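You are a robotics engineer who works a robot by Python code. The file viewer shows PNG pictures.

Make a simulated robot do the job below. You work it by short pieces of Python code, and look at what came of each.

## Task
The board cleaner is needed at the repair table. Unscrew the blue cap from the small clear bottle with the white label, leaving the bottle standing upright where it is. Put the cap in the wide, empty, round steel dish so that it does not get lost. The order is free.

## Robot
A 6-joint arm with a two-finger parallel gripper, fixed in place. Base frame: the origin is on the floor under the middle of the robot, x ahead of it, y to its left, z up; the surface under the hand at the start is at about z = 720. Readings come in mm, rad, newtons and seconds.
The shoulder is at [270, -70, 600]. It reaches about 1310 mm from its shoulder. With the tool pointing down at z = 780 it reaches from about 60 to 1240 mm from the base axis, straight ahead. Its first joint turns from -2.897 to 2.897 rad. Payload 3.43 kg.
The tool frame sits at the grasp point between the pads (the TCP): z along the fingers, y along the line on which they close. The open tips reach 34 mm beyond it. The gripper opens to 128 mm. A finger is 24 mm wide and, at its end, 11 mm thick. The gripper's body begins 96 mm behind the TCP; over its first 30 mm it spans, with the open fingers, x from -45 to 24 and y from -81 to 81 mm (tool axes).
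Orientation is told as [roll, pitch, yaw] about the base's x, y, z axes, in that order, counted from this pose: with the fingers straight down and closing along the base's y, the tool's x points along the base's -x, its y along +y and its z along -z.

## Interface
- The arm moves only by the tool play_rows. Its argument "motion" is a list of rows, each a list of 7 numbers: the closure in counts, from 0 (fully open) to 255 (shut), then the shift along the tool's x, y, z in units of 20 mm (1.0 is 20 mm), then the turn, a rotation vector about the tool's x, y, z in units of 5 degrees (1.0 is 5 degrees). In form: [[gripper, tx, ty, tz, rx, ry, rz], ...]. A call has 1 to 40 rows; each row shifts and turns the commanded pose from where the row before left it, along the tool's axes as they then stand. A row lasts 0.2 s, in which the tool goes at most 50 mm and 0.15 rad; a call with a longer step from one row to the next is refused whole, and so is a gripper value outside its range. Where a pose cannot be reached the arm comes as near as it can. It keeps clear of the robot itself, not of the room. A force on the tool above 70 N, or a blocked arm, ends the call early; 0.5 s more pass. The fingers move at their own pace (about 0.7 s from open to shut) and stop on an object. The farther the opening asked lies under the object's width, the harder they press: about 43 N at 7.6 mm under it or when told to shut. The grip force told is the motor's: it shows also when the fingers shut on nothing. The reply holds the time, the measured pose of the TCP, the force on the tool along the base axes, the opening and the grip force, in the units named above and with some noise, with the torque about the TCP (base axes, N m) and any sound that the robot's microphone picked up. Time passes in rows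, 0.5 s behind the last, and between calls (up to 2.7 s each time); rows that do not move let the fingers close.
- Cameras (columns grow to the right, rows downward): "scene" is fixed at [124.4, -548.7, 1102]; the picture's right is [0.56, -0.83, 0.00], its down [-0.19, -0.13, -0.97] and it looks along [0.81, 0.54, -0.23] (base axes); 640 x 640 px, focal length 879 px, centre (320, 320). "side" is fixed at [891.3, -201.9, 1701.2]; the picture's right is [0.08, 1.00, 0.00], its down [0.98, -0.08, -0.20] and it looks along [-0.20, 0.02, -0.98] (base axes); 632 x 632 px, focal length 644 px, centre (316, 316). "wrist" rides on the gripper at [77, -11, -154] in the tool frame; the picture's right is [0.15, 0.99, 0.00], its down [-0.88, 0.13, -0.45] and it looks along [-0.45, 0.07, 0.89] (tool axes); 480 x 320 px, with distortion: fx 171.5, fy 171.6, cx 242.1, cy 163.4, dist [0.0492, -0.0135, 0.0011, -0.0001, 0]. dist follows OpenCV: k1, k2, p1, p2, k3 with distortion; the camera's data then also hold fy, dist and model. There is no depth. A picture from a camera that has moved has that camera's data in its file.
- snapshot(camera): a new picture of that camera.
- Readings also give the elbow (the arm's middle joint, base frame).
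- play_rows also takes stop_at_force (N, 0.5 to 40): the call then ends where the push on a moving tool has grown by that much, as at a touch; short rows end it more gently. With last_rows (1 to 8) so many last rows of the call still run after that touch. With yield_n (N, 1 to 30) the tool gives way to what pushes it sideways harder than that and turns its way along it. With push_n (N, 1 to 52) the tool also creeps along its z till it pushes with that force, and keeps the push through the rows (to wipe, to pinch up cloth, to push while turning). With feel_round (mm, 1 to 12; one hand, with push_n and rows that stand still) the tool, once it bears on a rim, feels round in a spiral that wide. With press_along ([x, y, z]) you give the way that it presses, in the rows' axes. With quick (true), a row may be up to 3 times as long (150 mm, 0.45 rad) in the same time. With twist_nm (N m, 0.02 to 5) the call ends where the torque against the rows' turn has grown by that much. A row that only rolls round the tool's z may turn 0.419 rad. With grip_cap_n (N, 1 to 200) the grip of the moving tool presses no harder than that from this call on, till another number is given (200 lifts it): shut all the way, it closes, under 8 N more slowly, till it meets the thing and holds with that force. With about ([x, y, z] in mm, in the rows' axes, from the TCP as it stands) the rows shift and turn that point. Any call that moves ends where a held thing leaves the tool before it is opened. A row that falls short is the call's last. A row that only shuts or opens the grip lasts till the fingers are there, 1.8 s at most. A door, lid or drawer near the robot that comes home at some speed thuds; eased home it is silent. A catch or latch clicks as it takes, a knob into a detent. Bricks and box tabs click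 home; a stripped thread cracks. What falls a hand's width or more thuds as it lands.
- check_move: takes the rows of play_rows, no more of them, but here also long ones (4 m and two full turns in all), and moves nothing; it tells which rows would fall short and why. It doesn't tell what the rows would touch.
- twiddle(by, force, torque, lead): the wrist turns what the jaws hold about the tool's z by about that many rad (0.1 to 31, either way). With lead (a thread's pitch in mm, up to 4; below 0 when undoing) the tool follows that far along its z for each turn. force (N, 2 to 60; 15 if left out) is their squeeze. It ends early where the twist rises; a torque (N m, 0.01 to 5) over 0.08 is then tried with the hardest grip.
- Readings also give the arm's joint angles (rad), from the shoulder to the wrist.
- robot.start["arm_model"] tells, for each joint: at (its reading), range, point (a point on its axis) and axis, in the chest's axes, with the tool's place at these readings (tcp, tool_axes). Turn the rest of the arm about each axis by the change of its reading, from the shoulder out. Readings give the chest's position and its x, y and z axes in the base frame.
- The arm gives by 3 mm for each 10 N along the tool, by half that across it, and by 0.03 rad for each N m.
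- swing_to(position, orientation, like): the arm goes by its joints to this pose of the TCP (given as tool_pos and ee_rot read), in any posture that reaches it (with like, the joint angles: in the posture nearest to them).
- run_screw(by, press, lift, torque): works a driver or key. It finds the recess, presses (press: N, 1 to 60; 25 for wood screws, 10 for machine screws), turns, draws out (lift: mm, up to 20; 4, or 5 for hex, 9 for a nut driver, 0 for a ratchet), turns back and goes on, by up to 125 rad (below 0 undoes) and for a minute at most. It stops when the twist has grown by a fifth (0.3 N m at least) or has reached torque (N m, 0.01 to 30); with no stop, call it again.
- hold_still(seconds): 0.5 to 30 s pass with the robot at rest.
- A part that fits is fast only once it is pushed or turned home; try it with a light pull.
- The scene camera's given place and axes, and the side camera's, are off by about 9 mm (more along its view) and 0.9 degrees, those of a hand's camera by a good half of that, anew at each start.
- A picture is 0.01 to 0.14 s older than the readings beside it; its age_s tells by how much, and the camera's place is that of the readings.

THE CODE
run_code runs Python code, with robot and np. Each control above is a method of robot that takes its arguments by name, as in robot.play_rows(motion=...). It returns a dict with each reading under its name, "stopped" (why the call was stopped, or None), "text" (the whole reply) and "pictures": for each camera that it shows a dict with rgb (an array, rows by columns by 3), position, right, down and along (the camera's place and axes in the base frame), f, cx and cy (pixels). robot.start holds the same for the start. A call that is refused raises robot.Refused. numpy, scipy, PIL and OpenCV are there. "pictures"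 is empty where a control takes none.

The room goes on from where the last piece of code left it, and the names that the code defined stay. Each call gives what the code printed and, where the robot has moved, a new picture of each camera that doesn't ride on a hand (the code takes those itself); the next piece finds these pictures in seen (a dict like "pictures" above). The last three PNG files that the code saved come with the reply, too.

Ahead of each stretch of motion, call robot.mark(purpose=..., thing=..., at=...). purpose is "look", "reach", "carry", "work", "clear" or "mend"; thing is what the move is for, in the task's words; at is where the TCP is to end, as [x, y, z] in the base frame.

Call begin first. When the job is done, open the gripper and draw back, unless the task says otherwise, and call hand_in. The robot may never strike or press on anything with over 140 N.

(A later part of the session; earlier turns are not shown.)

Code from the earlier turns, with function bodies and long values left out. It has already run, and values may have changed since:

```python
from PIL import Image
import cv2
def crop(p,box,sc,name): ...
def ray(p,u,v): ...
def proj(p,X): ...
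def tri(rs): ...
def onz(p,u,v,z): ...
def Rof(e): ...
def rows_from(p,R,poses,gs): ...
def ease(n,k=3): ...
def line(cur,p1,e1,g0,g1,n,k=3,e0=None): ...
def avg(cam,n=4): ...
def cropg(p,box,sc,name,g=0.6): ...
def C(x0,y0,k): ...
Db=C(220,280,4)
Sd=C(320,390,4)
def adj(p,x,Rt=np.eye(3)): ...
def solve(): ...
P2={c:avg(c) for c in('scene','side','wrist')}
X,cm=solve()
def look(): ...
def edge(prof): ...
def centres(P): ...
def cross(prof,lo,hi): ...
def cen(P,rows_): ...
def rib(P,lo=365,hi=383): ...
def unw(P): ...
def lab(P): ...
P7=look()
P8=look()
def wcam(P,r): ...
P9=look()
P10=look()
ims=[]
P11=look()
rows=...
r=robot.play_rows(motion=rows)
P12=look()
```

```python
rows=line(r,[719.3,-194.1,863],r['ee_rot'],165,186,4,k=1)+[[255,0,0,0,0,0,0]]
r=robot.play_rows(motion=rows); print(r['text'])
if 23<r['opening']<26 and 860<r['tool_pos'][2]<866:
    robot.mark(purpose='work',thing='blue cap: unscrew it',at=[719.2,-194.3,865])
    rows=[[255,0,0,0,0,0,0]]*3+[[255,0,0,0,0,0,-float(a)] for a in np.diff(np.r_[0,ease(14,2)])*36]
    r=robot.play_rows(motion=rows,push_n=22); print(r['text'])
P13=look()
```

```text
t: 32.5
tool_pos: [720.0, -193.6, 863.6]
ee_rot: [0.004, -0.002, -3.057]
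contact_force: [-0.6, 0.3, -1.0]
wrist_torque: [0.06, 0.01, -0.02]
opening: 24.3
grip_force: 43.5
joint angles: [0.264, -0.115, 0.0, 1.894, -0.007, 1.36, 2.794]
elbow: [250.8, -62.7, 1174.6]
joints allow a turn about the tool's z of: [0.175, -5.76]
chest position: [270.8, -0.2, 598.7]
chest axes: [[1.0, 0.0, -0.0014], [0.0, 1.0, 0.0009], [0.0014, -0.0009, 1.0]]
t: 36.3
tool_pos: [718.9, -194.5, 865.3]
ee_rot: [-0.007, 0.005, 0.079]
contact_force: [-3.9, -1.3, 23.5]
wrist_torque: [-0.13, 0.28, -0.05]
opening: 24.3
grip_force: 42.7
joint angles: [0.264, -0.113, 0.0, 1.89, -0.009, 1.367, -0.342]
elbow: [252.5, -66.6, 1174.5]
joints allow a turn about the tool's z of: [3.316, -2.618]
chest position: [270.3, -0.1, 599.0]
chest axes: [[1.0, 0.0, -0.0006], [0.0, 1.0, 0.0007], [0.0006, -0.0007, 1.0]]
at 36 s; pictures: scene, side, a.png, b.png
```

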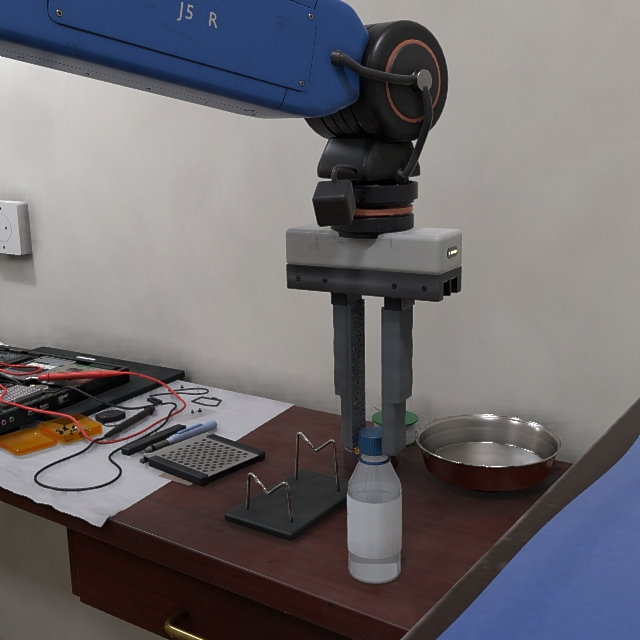

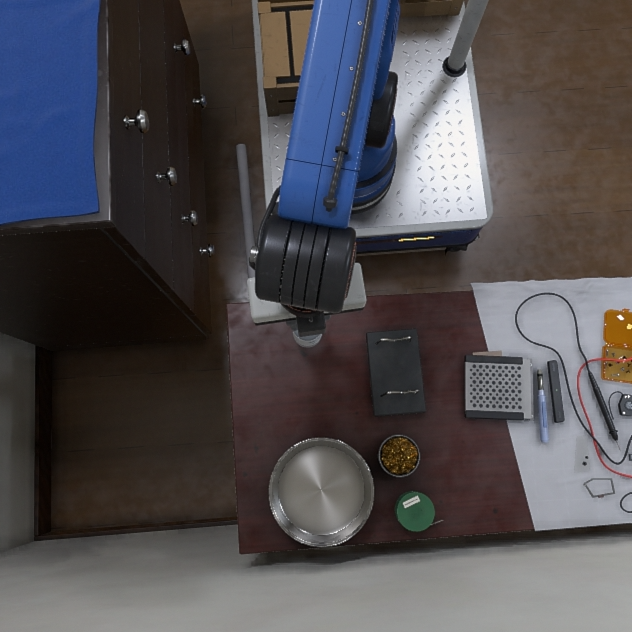

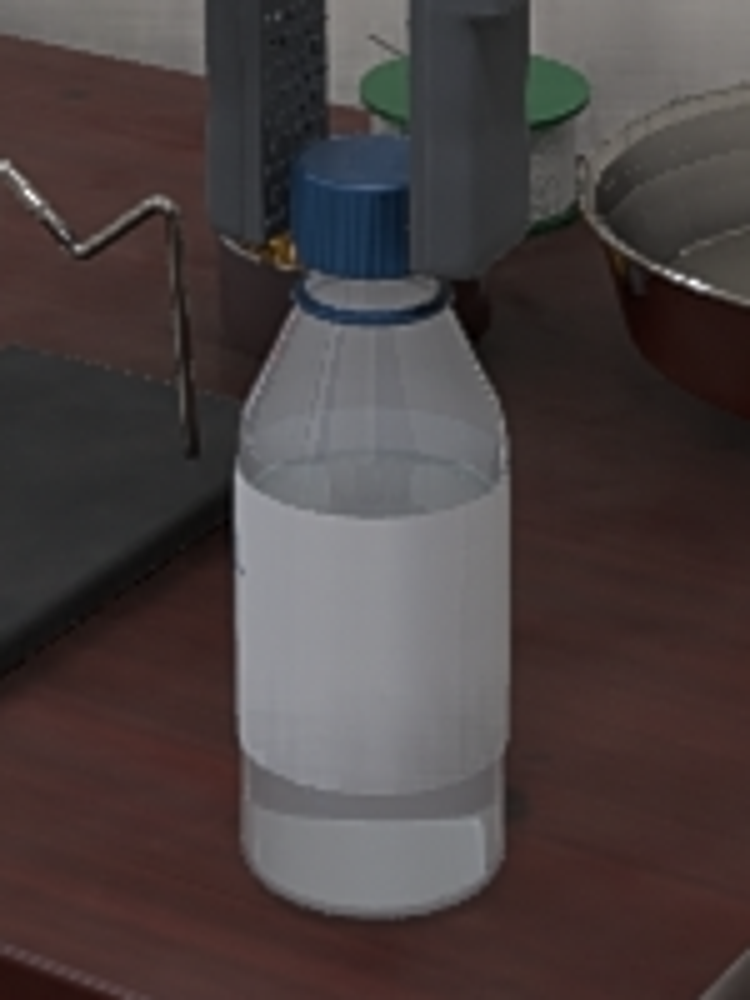

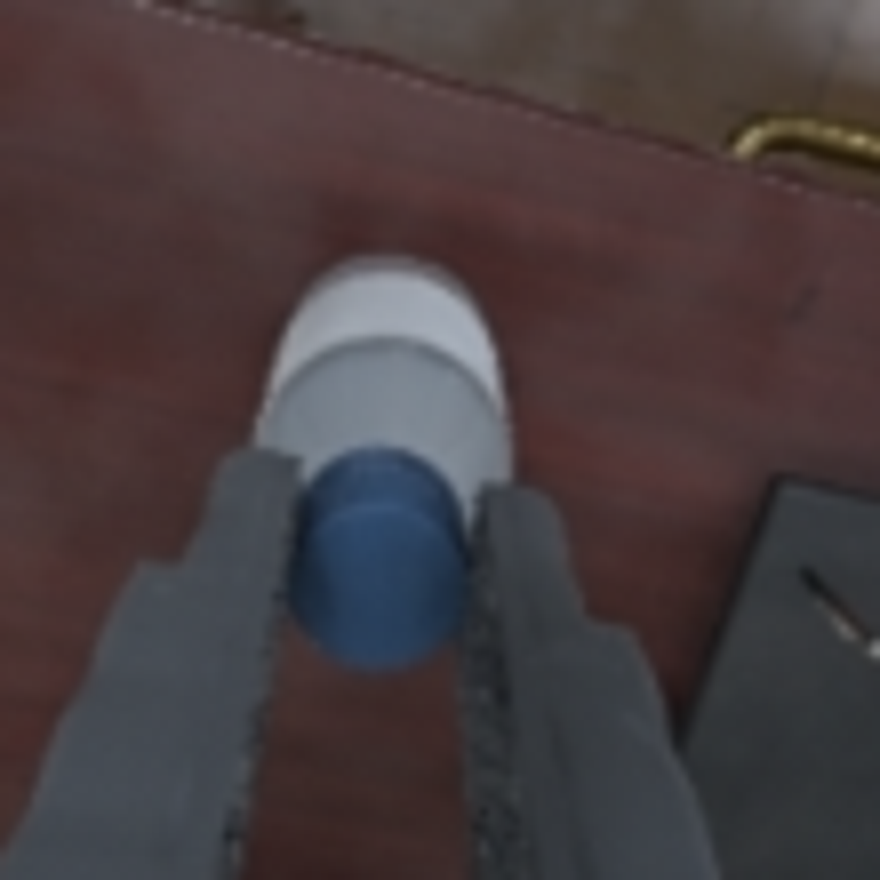

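```python
robot.mark(purpose='work',thing='blue cap: unscrew it',at=[720,-195,867])
d=Rof(r['ee_rot']).T@np.array([-2.1,-0.6,0])/20
rows=[[255,*map(float,d),0,0,0]]+[[255,0,0,0,0,0,-float(a)] for a in np.diff(np.r_[0,ease(11,2)])*28.5]
r=robot.play_rows(motion=rows,push_n=12,about=[-1.6,0.4,0]); print(r['text'])
P14=look()
for P in (P9,P12,P13,P14): print(P['scene']['rgb'][450:468,370:377,0].mean(1).round().astype(int))
```

```text
t: 39.2
tool_pos: [721.6, -196.3, 865.1]
ee_rot: [0.004, -0.001, 2.567]
contact_force: [-1.7, -0.8, 9.7]
wrist_torque: [0.02, 0.13, 0.01]
opening: 24.3
grip_force: 42.7
joint angles: [0.267, -0.11, 0.0, 1.885, -0.003, 1.37, -2.834]
elbow: [252.2, -65.7, 1173.8]
joints allow a turn about the tool's z of: [5.76, -0.175]
chest position: [270.6, -0.1, 598.8]
chest axes: [[1.0, 0.0, -0.0012], [0.0, 1.0, 0.0009], [0.0012, -0.0009, 1.0]]
[ 26  26  25  25  26  26  25  26  26  26  32  84 105 105  37  43  39 100]
[ 25  26  26  26  24  26  26  27  27  34 104 102 105  97  31  56  40 113]
[ 25  25  25  26  26  33  98  99  99 101 105 109  52  39  35  92 113 110]
[ 62  62  62  61  58  50  56  83  99  99 102 107 109  30  25  31 110 112]
at 39 s; pictures: scene, side, a.png, b.png
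```

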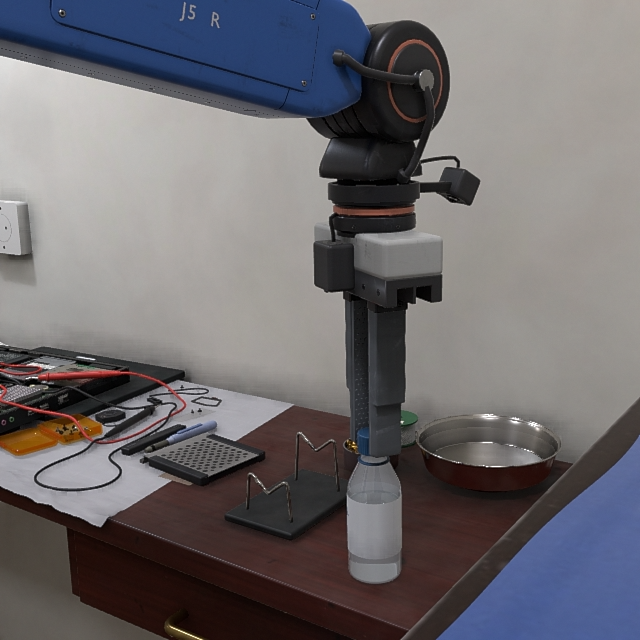

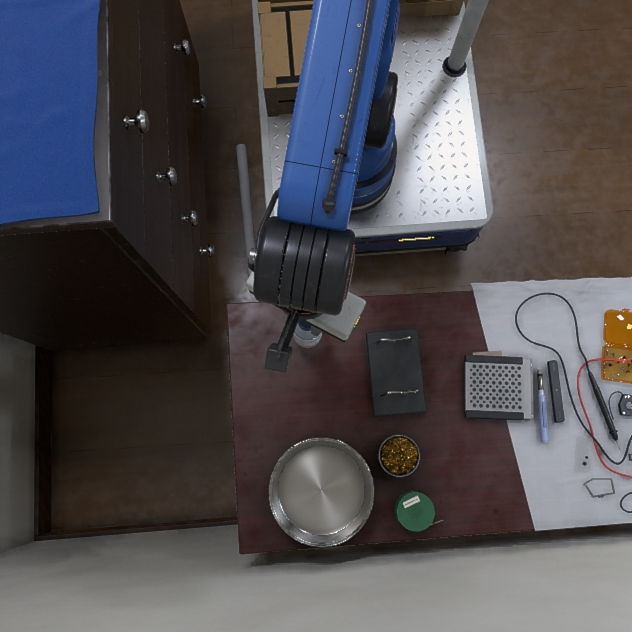

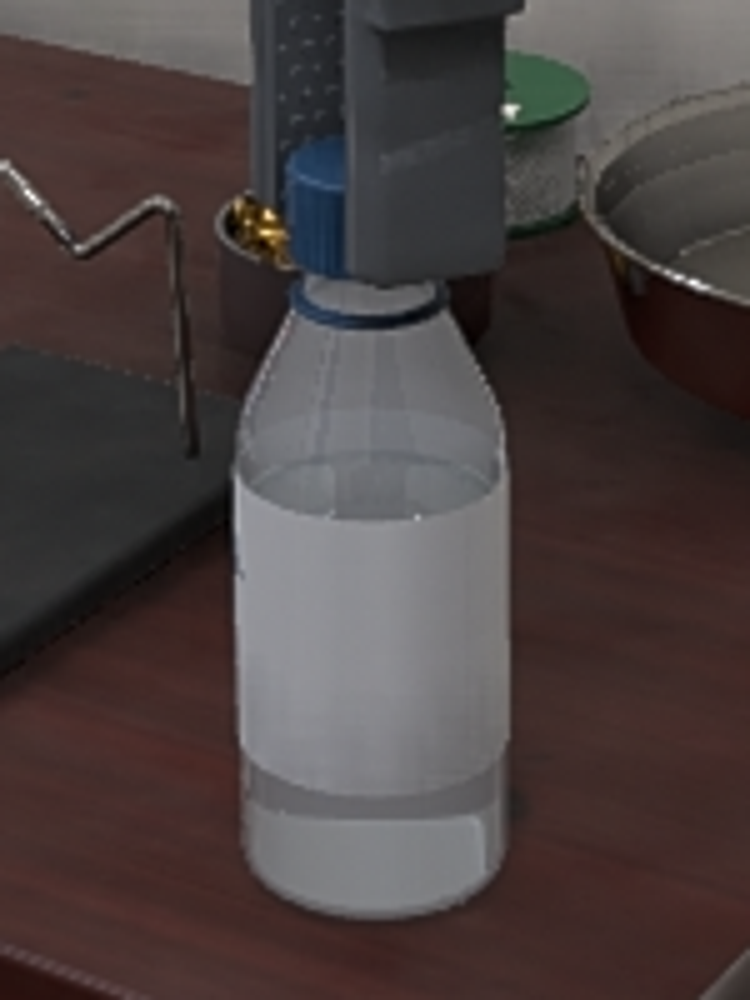

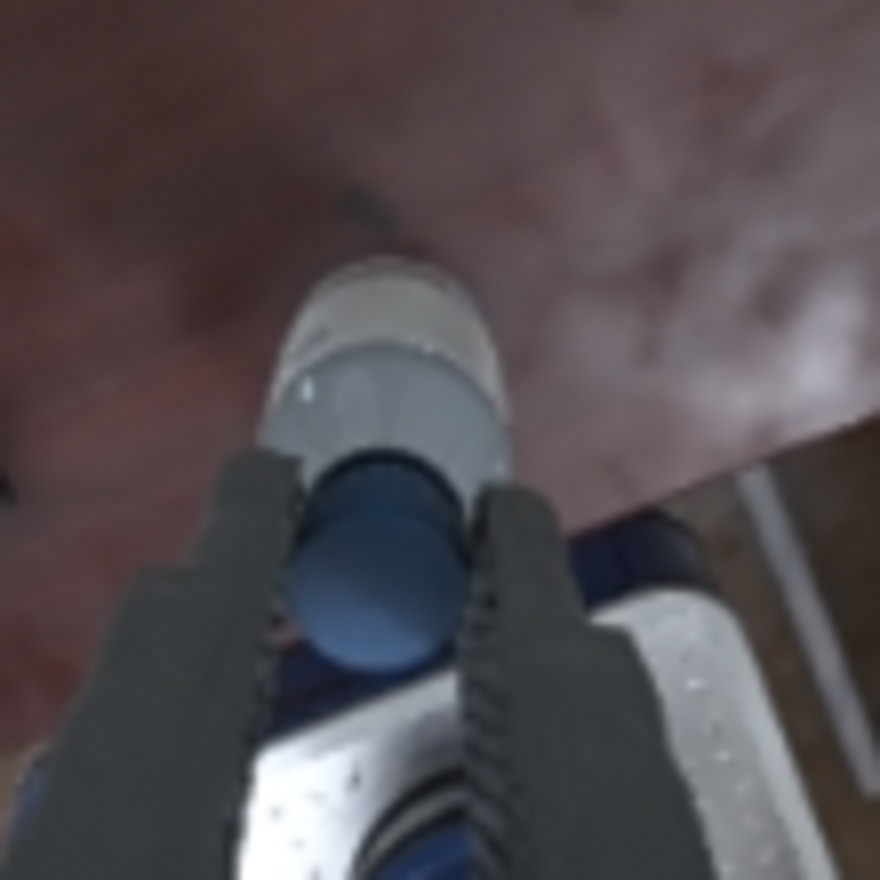

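```python
robot.mark(purpose='carry',thing='blue cap: lift it off the bottle',at=[721,-196.3,870])
d=Rof(r['ee_rot']).T@np.array([-0.7,0,9])/20/4
r=robot.play_rows(motion=[[255,*map(float,d),0,0,0]]*4); print(r['text'])
P15=look()
print(tri([ray(cm['scene'],488.7,439.5),ray(cm['side'],321.5,492.3)]), onz(cm['side'],*Db(405,840),722))
print([onz(cm['side'],*Db(*a),759) for a in((196,850),(618,850),(405,630),(410,1068))])
print('wall',onz(cm['side'],240,554,720),onz(cm['side'],534,531,720),onz(cm['side'],40,541,60),onz(cm['side'],235,524,60))
```

```text
t: 40.3
tool_pos: [721.8, -194.2, 868.5]
ee_rot: [0.003, 0.0, 2.568]
contact_force: [0.1, -0.8, 0.0]
wrist_torque: [0.0, 0.02, 0.02]
opening: 24.3
grip_force: 42.8
joint angles: [0.267, -0.113, 0.0, 1.88, -0.003, 1.375, -2.834]
elbow: [251.6, -64.4, 1174.1]
joints allow a turn about the tool's z of: [5.76, -0.175]
chest position: [270.7, -0.1, 598.7]
chest axes: [[1.0, 0.0, -0.0014], [0.0, 1.0, 0.0009], [0.0014, -0.0009, 1.0]]
(array([ 957.7, -193.7,  759.8]), [np.float64(0.8), np.float64(0.8)]) [ 956.6 -192.9  722. ]
[array([ 951.8, -267.6,  759. ]), array([ 963.8, -117.7,  759. ]), array([ 880.9, -187.1,  759. ]), array([1031.5, -197.6,  759. ])]
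wall [1037.2 -318.2  720. ] [1039.6  113.6  720. ] [1063.6 -883.5   60. ] [1061.8 -407.5   60. ]
at 40 s; pictures: scene, side, a.png, b.png
```

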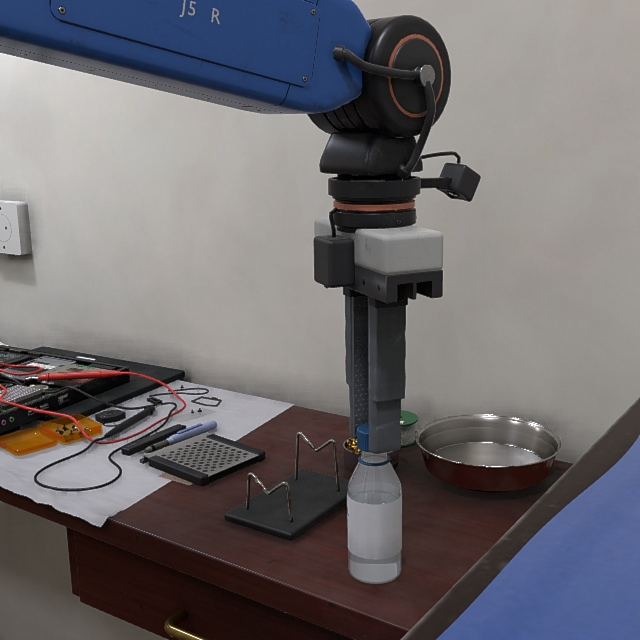

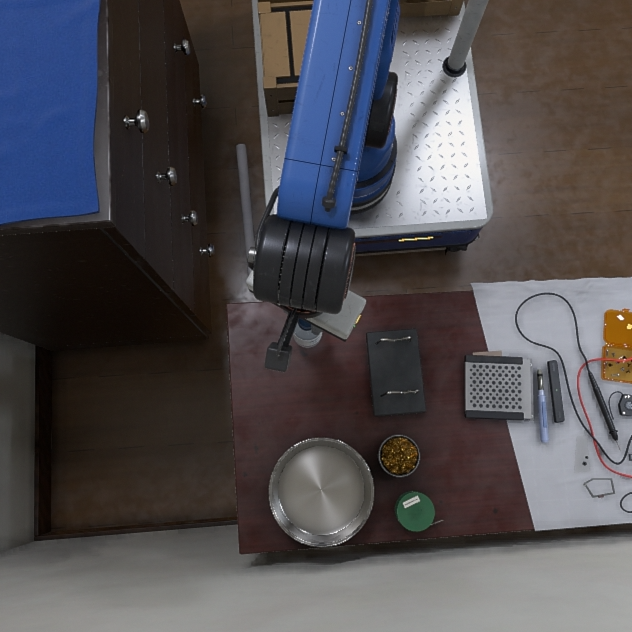

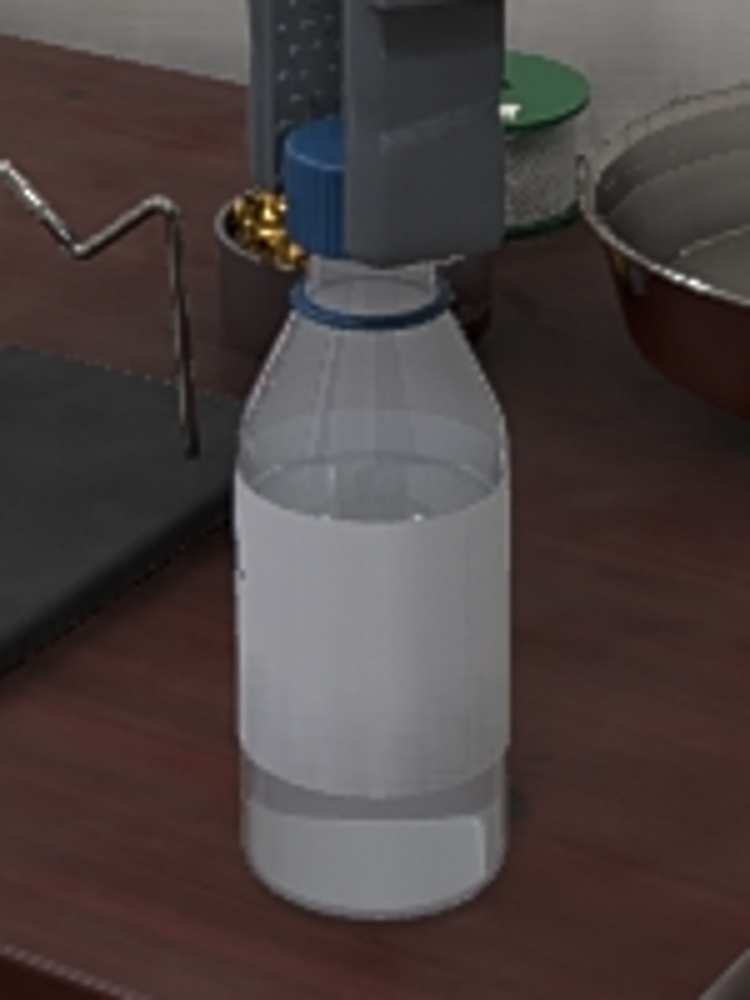

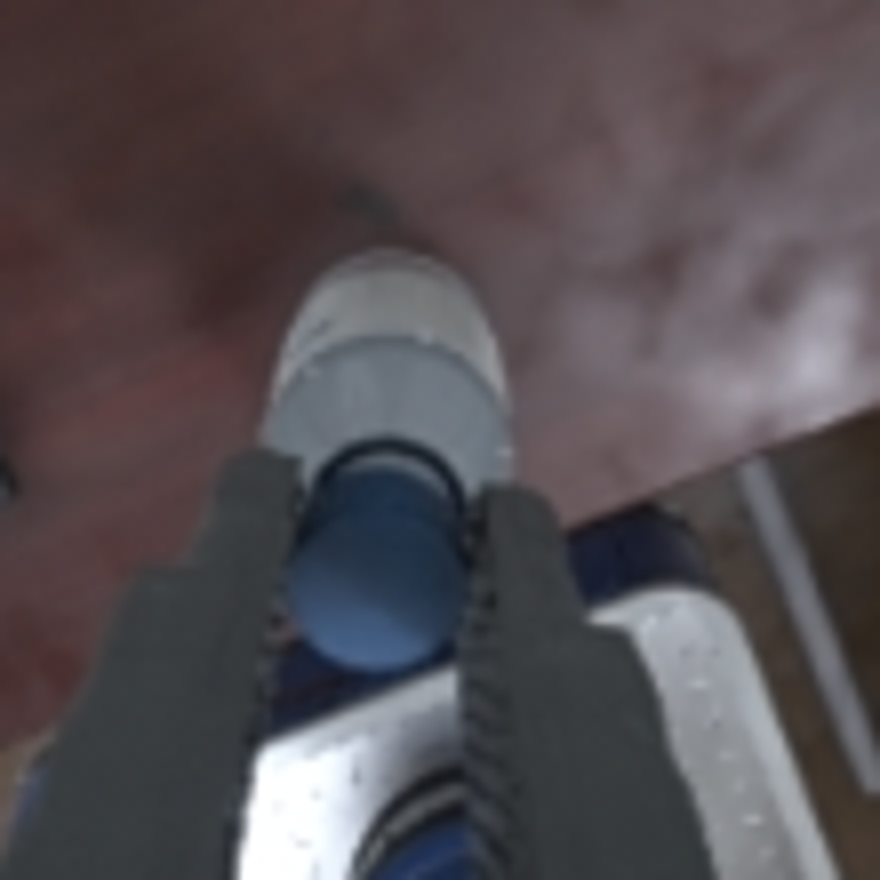

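```python
def bez(P,n=200):
    t=np.linspace(0,1,n)[:,None];P=[np.array(a,float) for a in P]
    while len(P)>1:P=[a*(1-t)+b*t for a,b in zip(P[:-1],P[1:])]
    return P[0]
p0=np.array(r['tool_pos']);e0=np.array(r['ee_rot']);e1=np.array([0,0,1.5])
end=np.array([940,-194,772.])
a=p0+[0,0,19]
B=bez([a,a+[0,0,30],a+[60,0,35],[940,-194,900],[940,-194,850],end])
L=np.r_[0,np.cumsum(np.linalg.norm(np.diff(B,axis=0),axis=1))]
u=ease(14,3)
pts=[np.array([np.interp(x*L[-1],L,B[:,i]) for i in range(3)]) for x in u]
ps=[(p0+[0,0,h],Rof(e0)) for h in(4,11,19)]+[(p,Rof(e0+(e1-e0)*min(1,x/0.8))) for p,x in zip(pts,u)]
print(np.array([p for p,_ in ps]).round())
robot.mark(purpose='carry',thing='blue cap into the steel dish',at=[940,-194,760])
r=robot.play_rows(motion=rows_from(p0,Rof(e0),ps,[255]*len(ps))); print(r['text'])
if r['stopped'] is None and r['opening']>22:
    r=robot.play_rows(motion=[[255,0,0,0.1,0,0,0]]*9,stop_at_force=2.5); print(r['text'])
P16={c:avg(c,3) for c in('scene','wrist')}
crop(P16['scene'],(330,380,580,600),4,'a.png'); crop(P16['wrist'],(150,50,330,210),5,'b.png')
```

```text
[[ 722. -194.  872.]
 [ 722. -194.  880.]
 [ 722. -194.  888.]
 [ 723. -194.  894.]
 [ 734. -194.  903.]
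 [ 754. -194.  908.]
 [ 782. -194.  909.]
 [ 810. -194.  906.]
 [ 838. -194.  901.]
 [ 865. -194.  892.]
 [ 890. -194.  880.]
 [ 913. -194.  864.]
 [ 929. -194.  841.]
 [ 938. -194.  814.]
 [ 940. -194.  793.]
 [ 940. -194.  779.]
 [ 940. -194.  772.]]
t: 44.4
tool_pos: [940.7, -193.6, 773.8]
ee_rot: [-0.002, 0.0, 1.503]
contact_force: [-0.1, -0.5, 0.6]
wrist_torque: [0.01, 0.06, -0.02]
opening: 24.3
grip_force: 43.2
joint angles: [0.182, 0.281, 0.0, 1.607, 0.0, 1.25, -1.686]
elbow: [467.3, -105.8, 1138.0]
joints allow a turn about the tool's z of: [4.538, -1.222]
chest position: [271.0, -0.2, 598.6]
chest axes: [[1.0, 0.0, -0.0018], [0.0, 1.0, 0.001], [0.0018, -0.001, 1.0]]
t: 45.6
tool_pos: [940.1, -193.4, 771.7]
ee_rot: [-0.002, -0.002, 1.503]
contact_force: [0.0, -0.1, 0.7]
wrist_torque: [0.04, -0.02, 0.02]
opening: 24.3
grip_force: 43.0
joint angles: [0.183, 0.281, 0.0, 1.613, 0.002, 1.244, -1.686]
elbow: [470.3, -103.5, 1135.6]
joints allow a turn about the tool's z of: [4.538, -1.222]
chest position: [271.0, -0.2, 598.6]
chest axes: [[1.0, 0.0, -0.0018], [0.0, 1.0, 0.001], [0.0018, -0.001, 1.0]]
stopped in row 4: the force on the tool changed by as much as was asked; the commanded pose now lies on the row's line, as far along as the tool got
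at 46 s; pictures: scene, side, a.png, b.png
```

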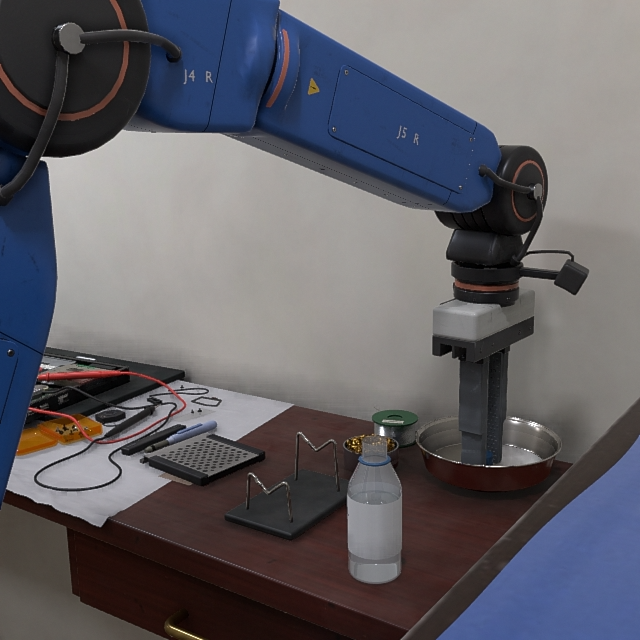

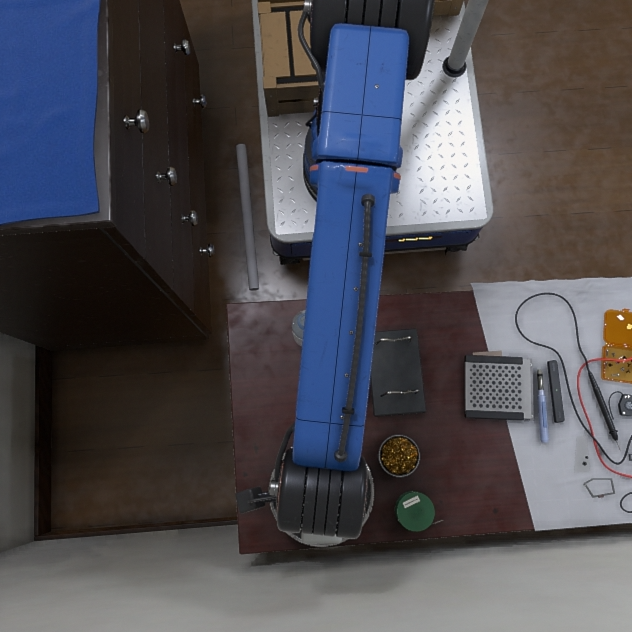

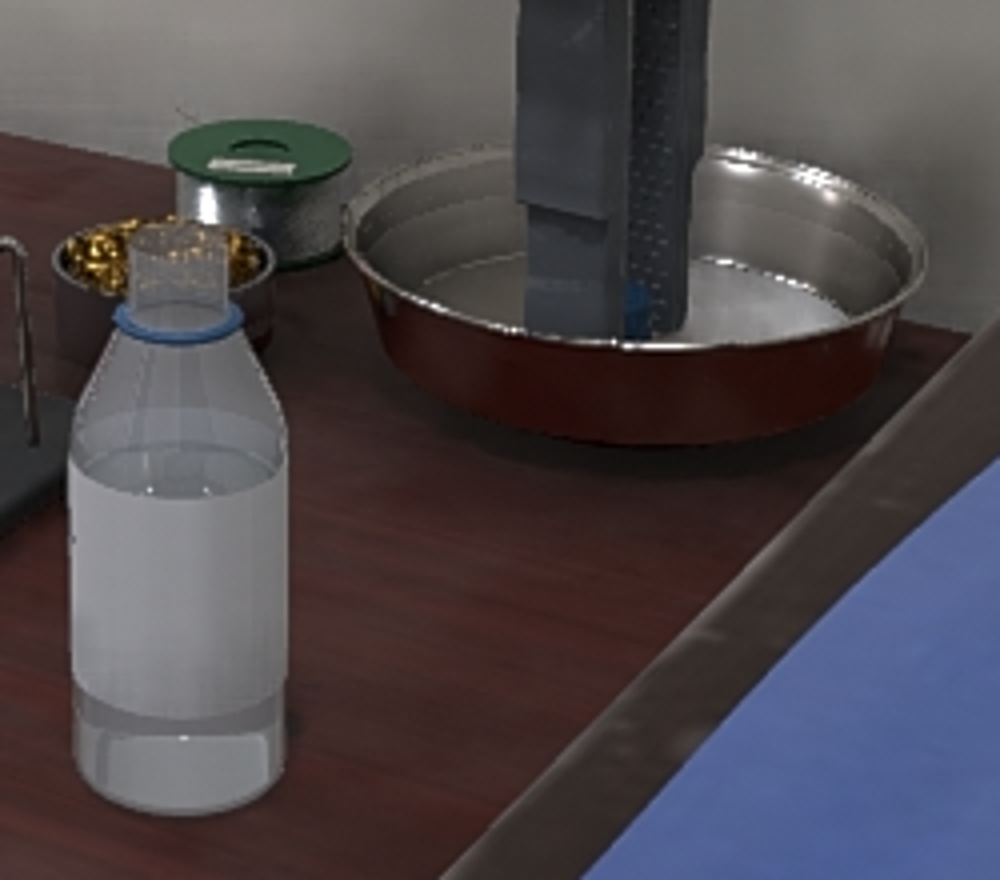

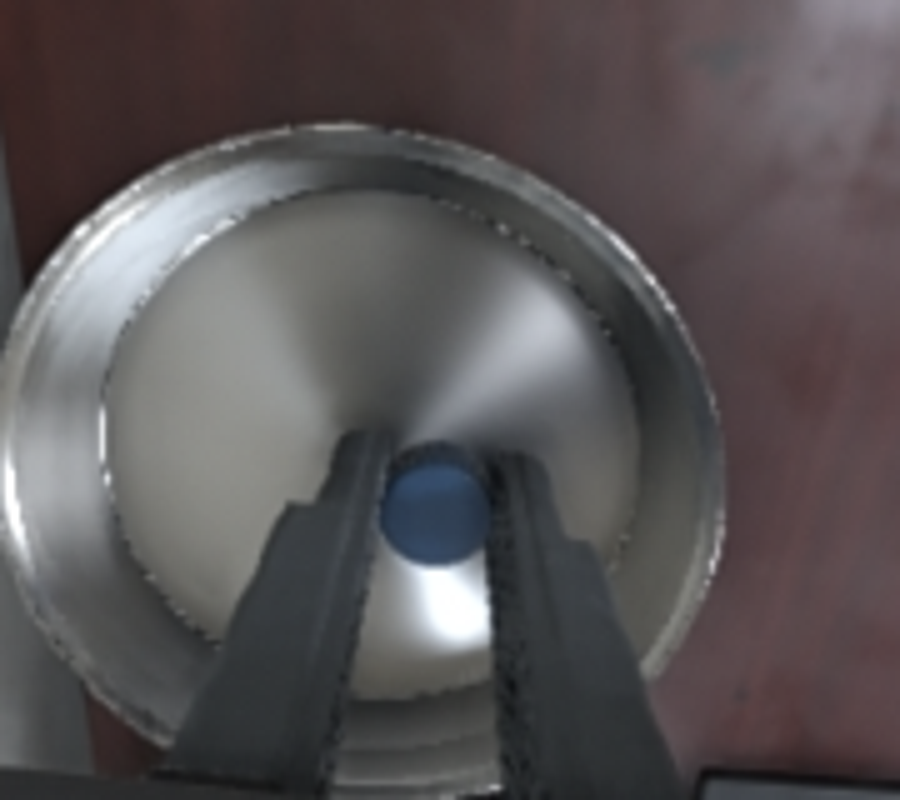

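```python
wc=wcam(P16,r);W=C(150,50,5)
for z in(720,724,728,732,736):
    c=onz(cm['side'],*Db(405,840),z)
    rs=[np.linalg.norm(onz(cm['side'],*Db(*a),z)-c) for a in((233,842),(579,840),(400,663),(410,1017))]
    rw=[np.linalg.norm(onz(wc,*W(*a),z)-c) for a in((104,440),(640,470),(360,190),(390,699))]
    print(z,np.mean(rs).round(1),np.mean(rw).round(1),np.linalg.norm(onz(cm['scene'],*Sd(660,209),z)-c).round(1))
```

```text
720 63.9 66.7 96.2
724 63.7 65.3 86.0
728 63.4 64.0 75.8
732 63.2 62.8 65.6
736 62.9 61.5 55.3
at 46 s; pictures: none, as the robot has not moved
```

```python
end=np.array([900,-130,930.])
robot.mark(purpose='clear',thing='blue cap in the steel dish',at=end.tolist())
p0=np.array(r['tool_pos']);R=Rof(r['ee_rot'])
B=bez([p0,p0+[0,0,70],p0+[0,0,120],end]);L=np.r_[0,np.cumsum(np.linalg.norm(np.diff(B,axis=0),axis=1))]
ps=[(np.array([np.interp(x*L[-1],L,B[:,i]) for i in range(3)]),R) for x in ease(10,3)]
gs=[170 if p[2]<830 else round(170-(p[2]-830)*0.9) for p,_ in ps]
r=robot.play_rows(motion=[[170,0,0,0,0,0,0]]+rows_from(p0,R,ps,gs)); print(r['text'])
P17={c:avg(c,3) for c in('scene','wrist','side')}
crop(P17['scene'],(320,390,580,600),4,'a.png'); crop(P17['wrist'],(0,0,480,320),2,'b.png')
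```

```text
t: 48.6
tool_pos: [899.2, -131.2, 929.1]
ee_rot: [-0.004, -0.002, 1.503]
contact_force: [-0.4, 0.5, 0.7]
wrist_torque: [0.03, -0.01, 0.03]
opening: 86.5
grip_force: 0.1
joint angles: [0.096, 0.169, 0.0, 1.44, 0.0, 1.527, -1.6]
elbow: [410.8, -85.2, 1156.0]
joints allow a turn about the tool's z of: [4.538, -1.396]
chest position: [270.9, -0.1, 598.6]
chest axes: [[1.0, 0.0, -0.0017], [0.0, 1.0, 0.0008], [0.0017, -0.0008, 1.0]]
at 49 s; pictures: scene, side, a.png, b.png
```

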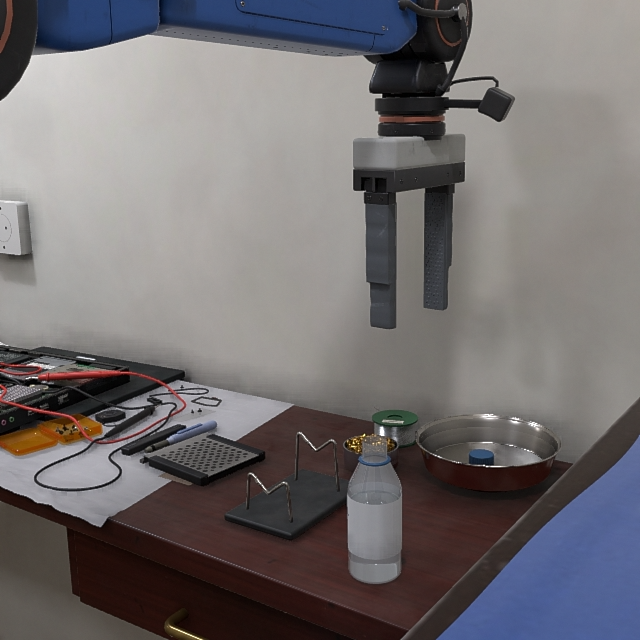

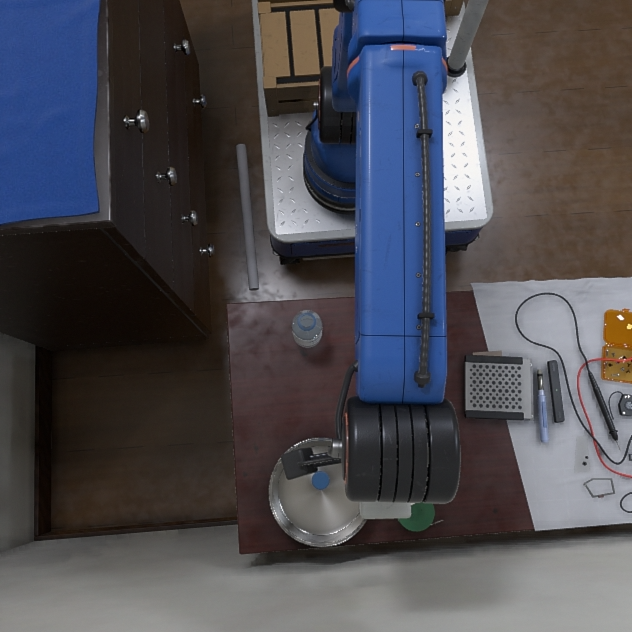

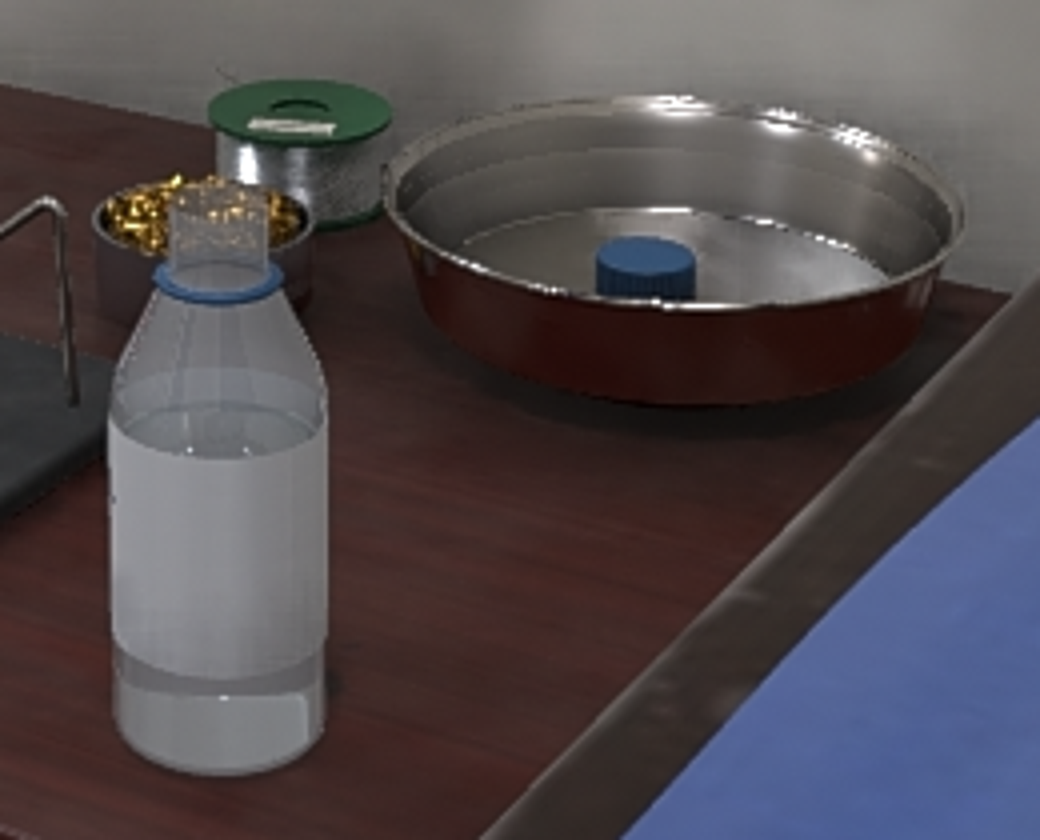

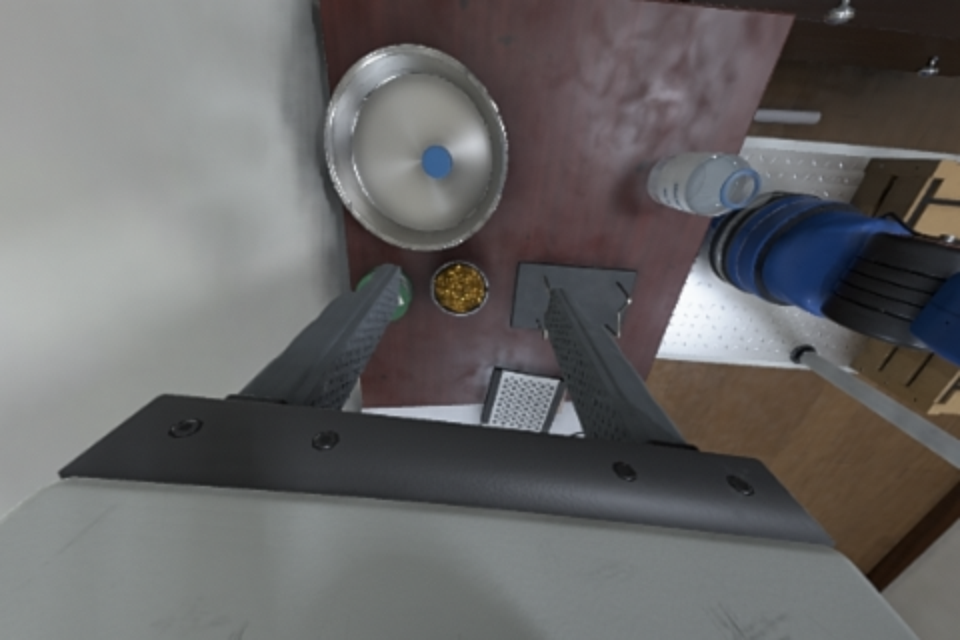

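Request:
hand_in()

```text
Handed in.
```

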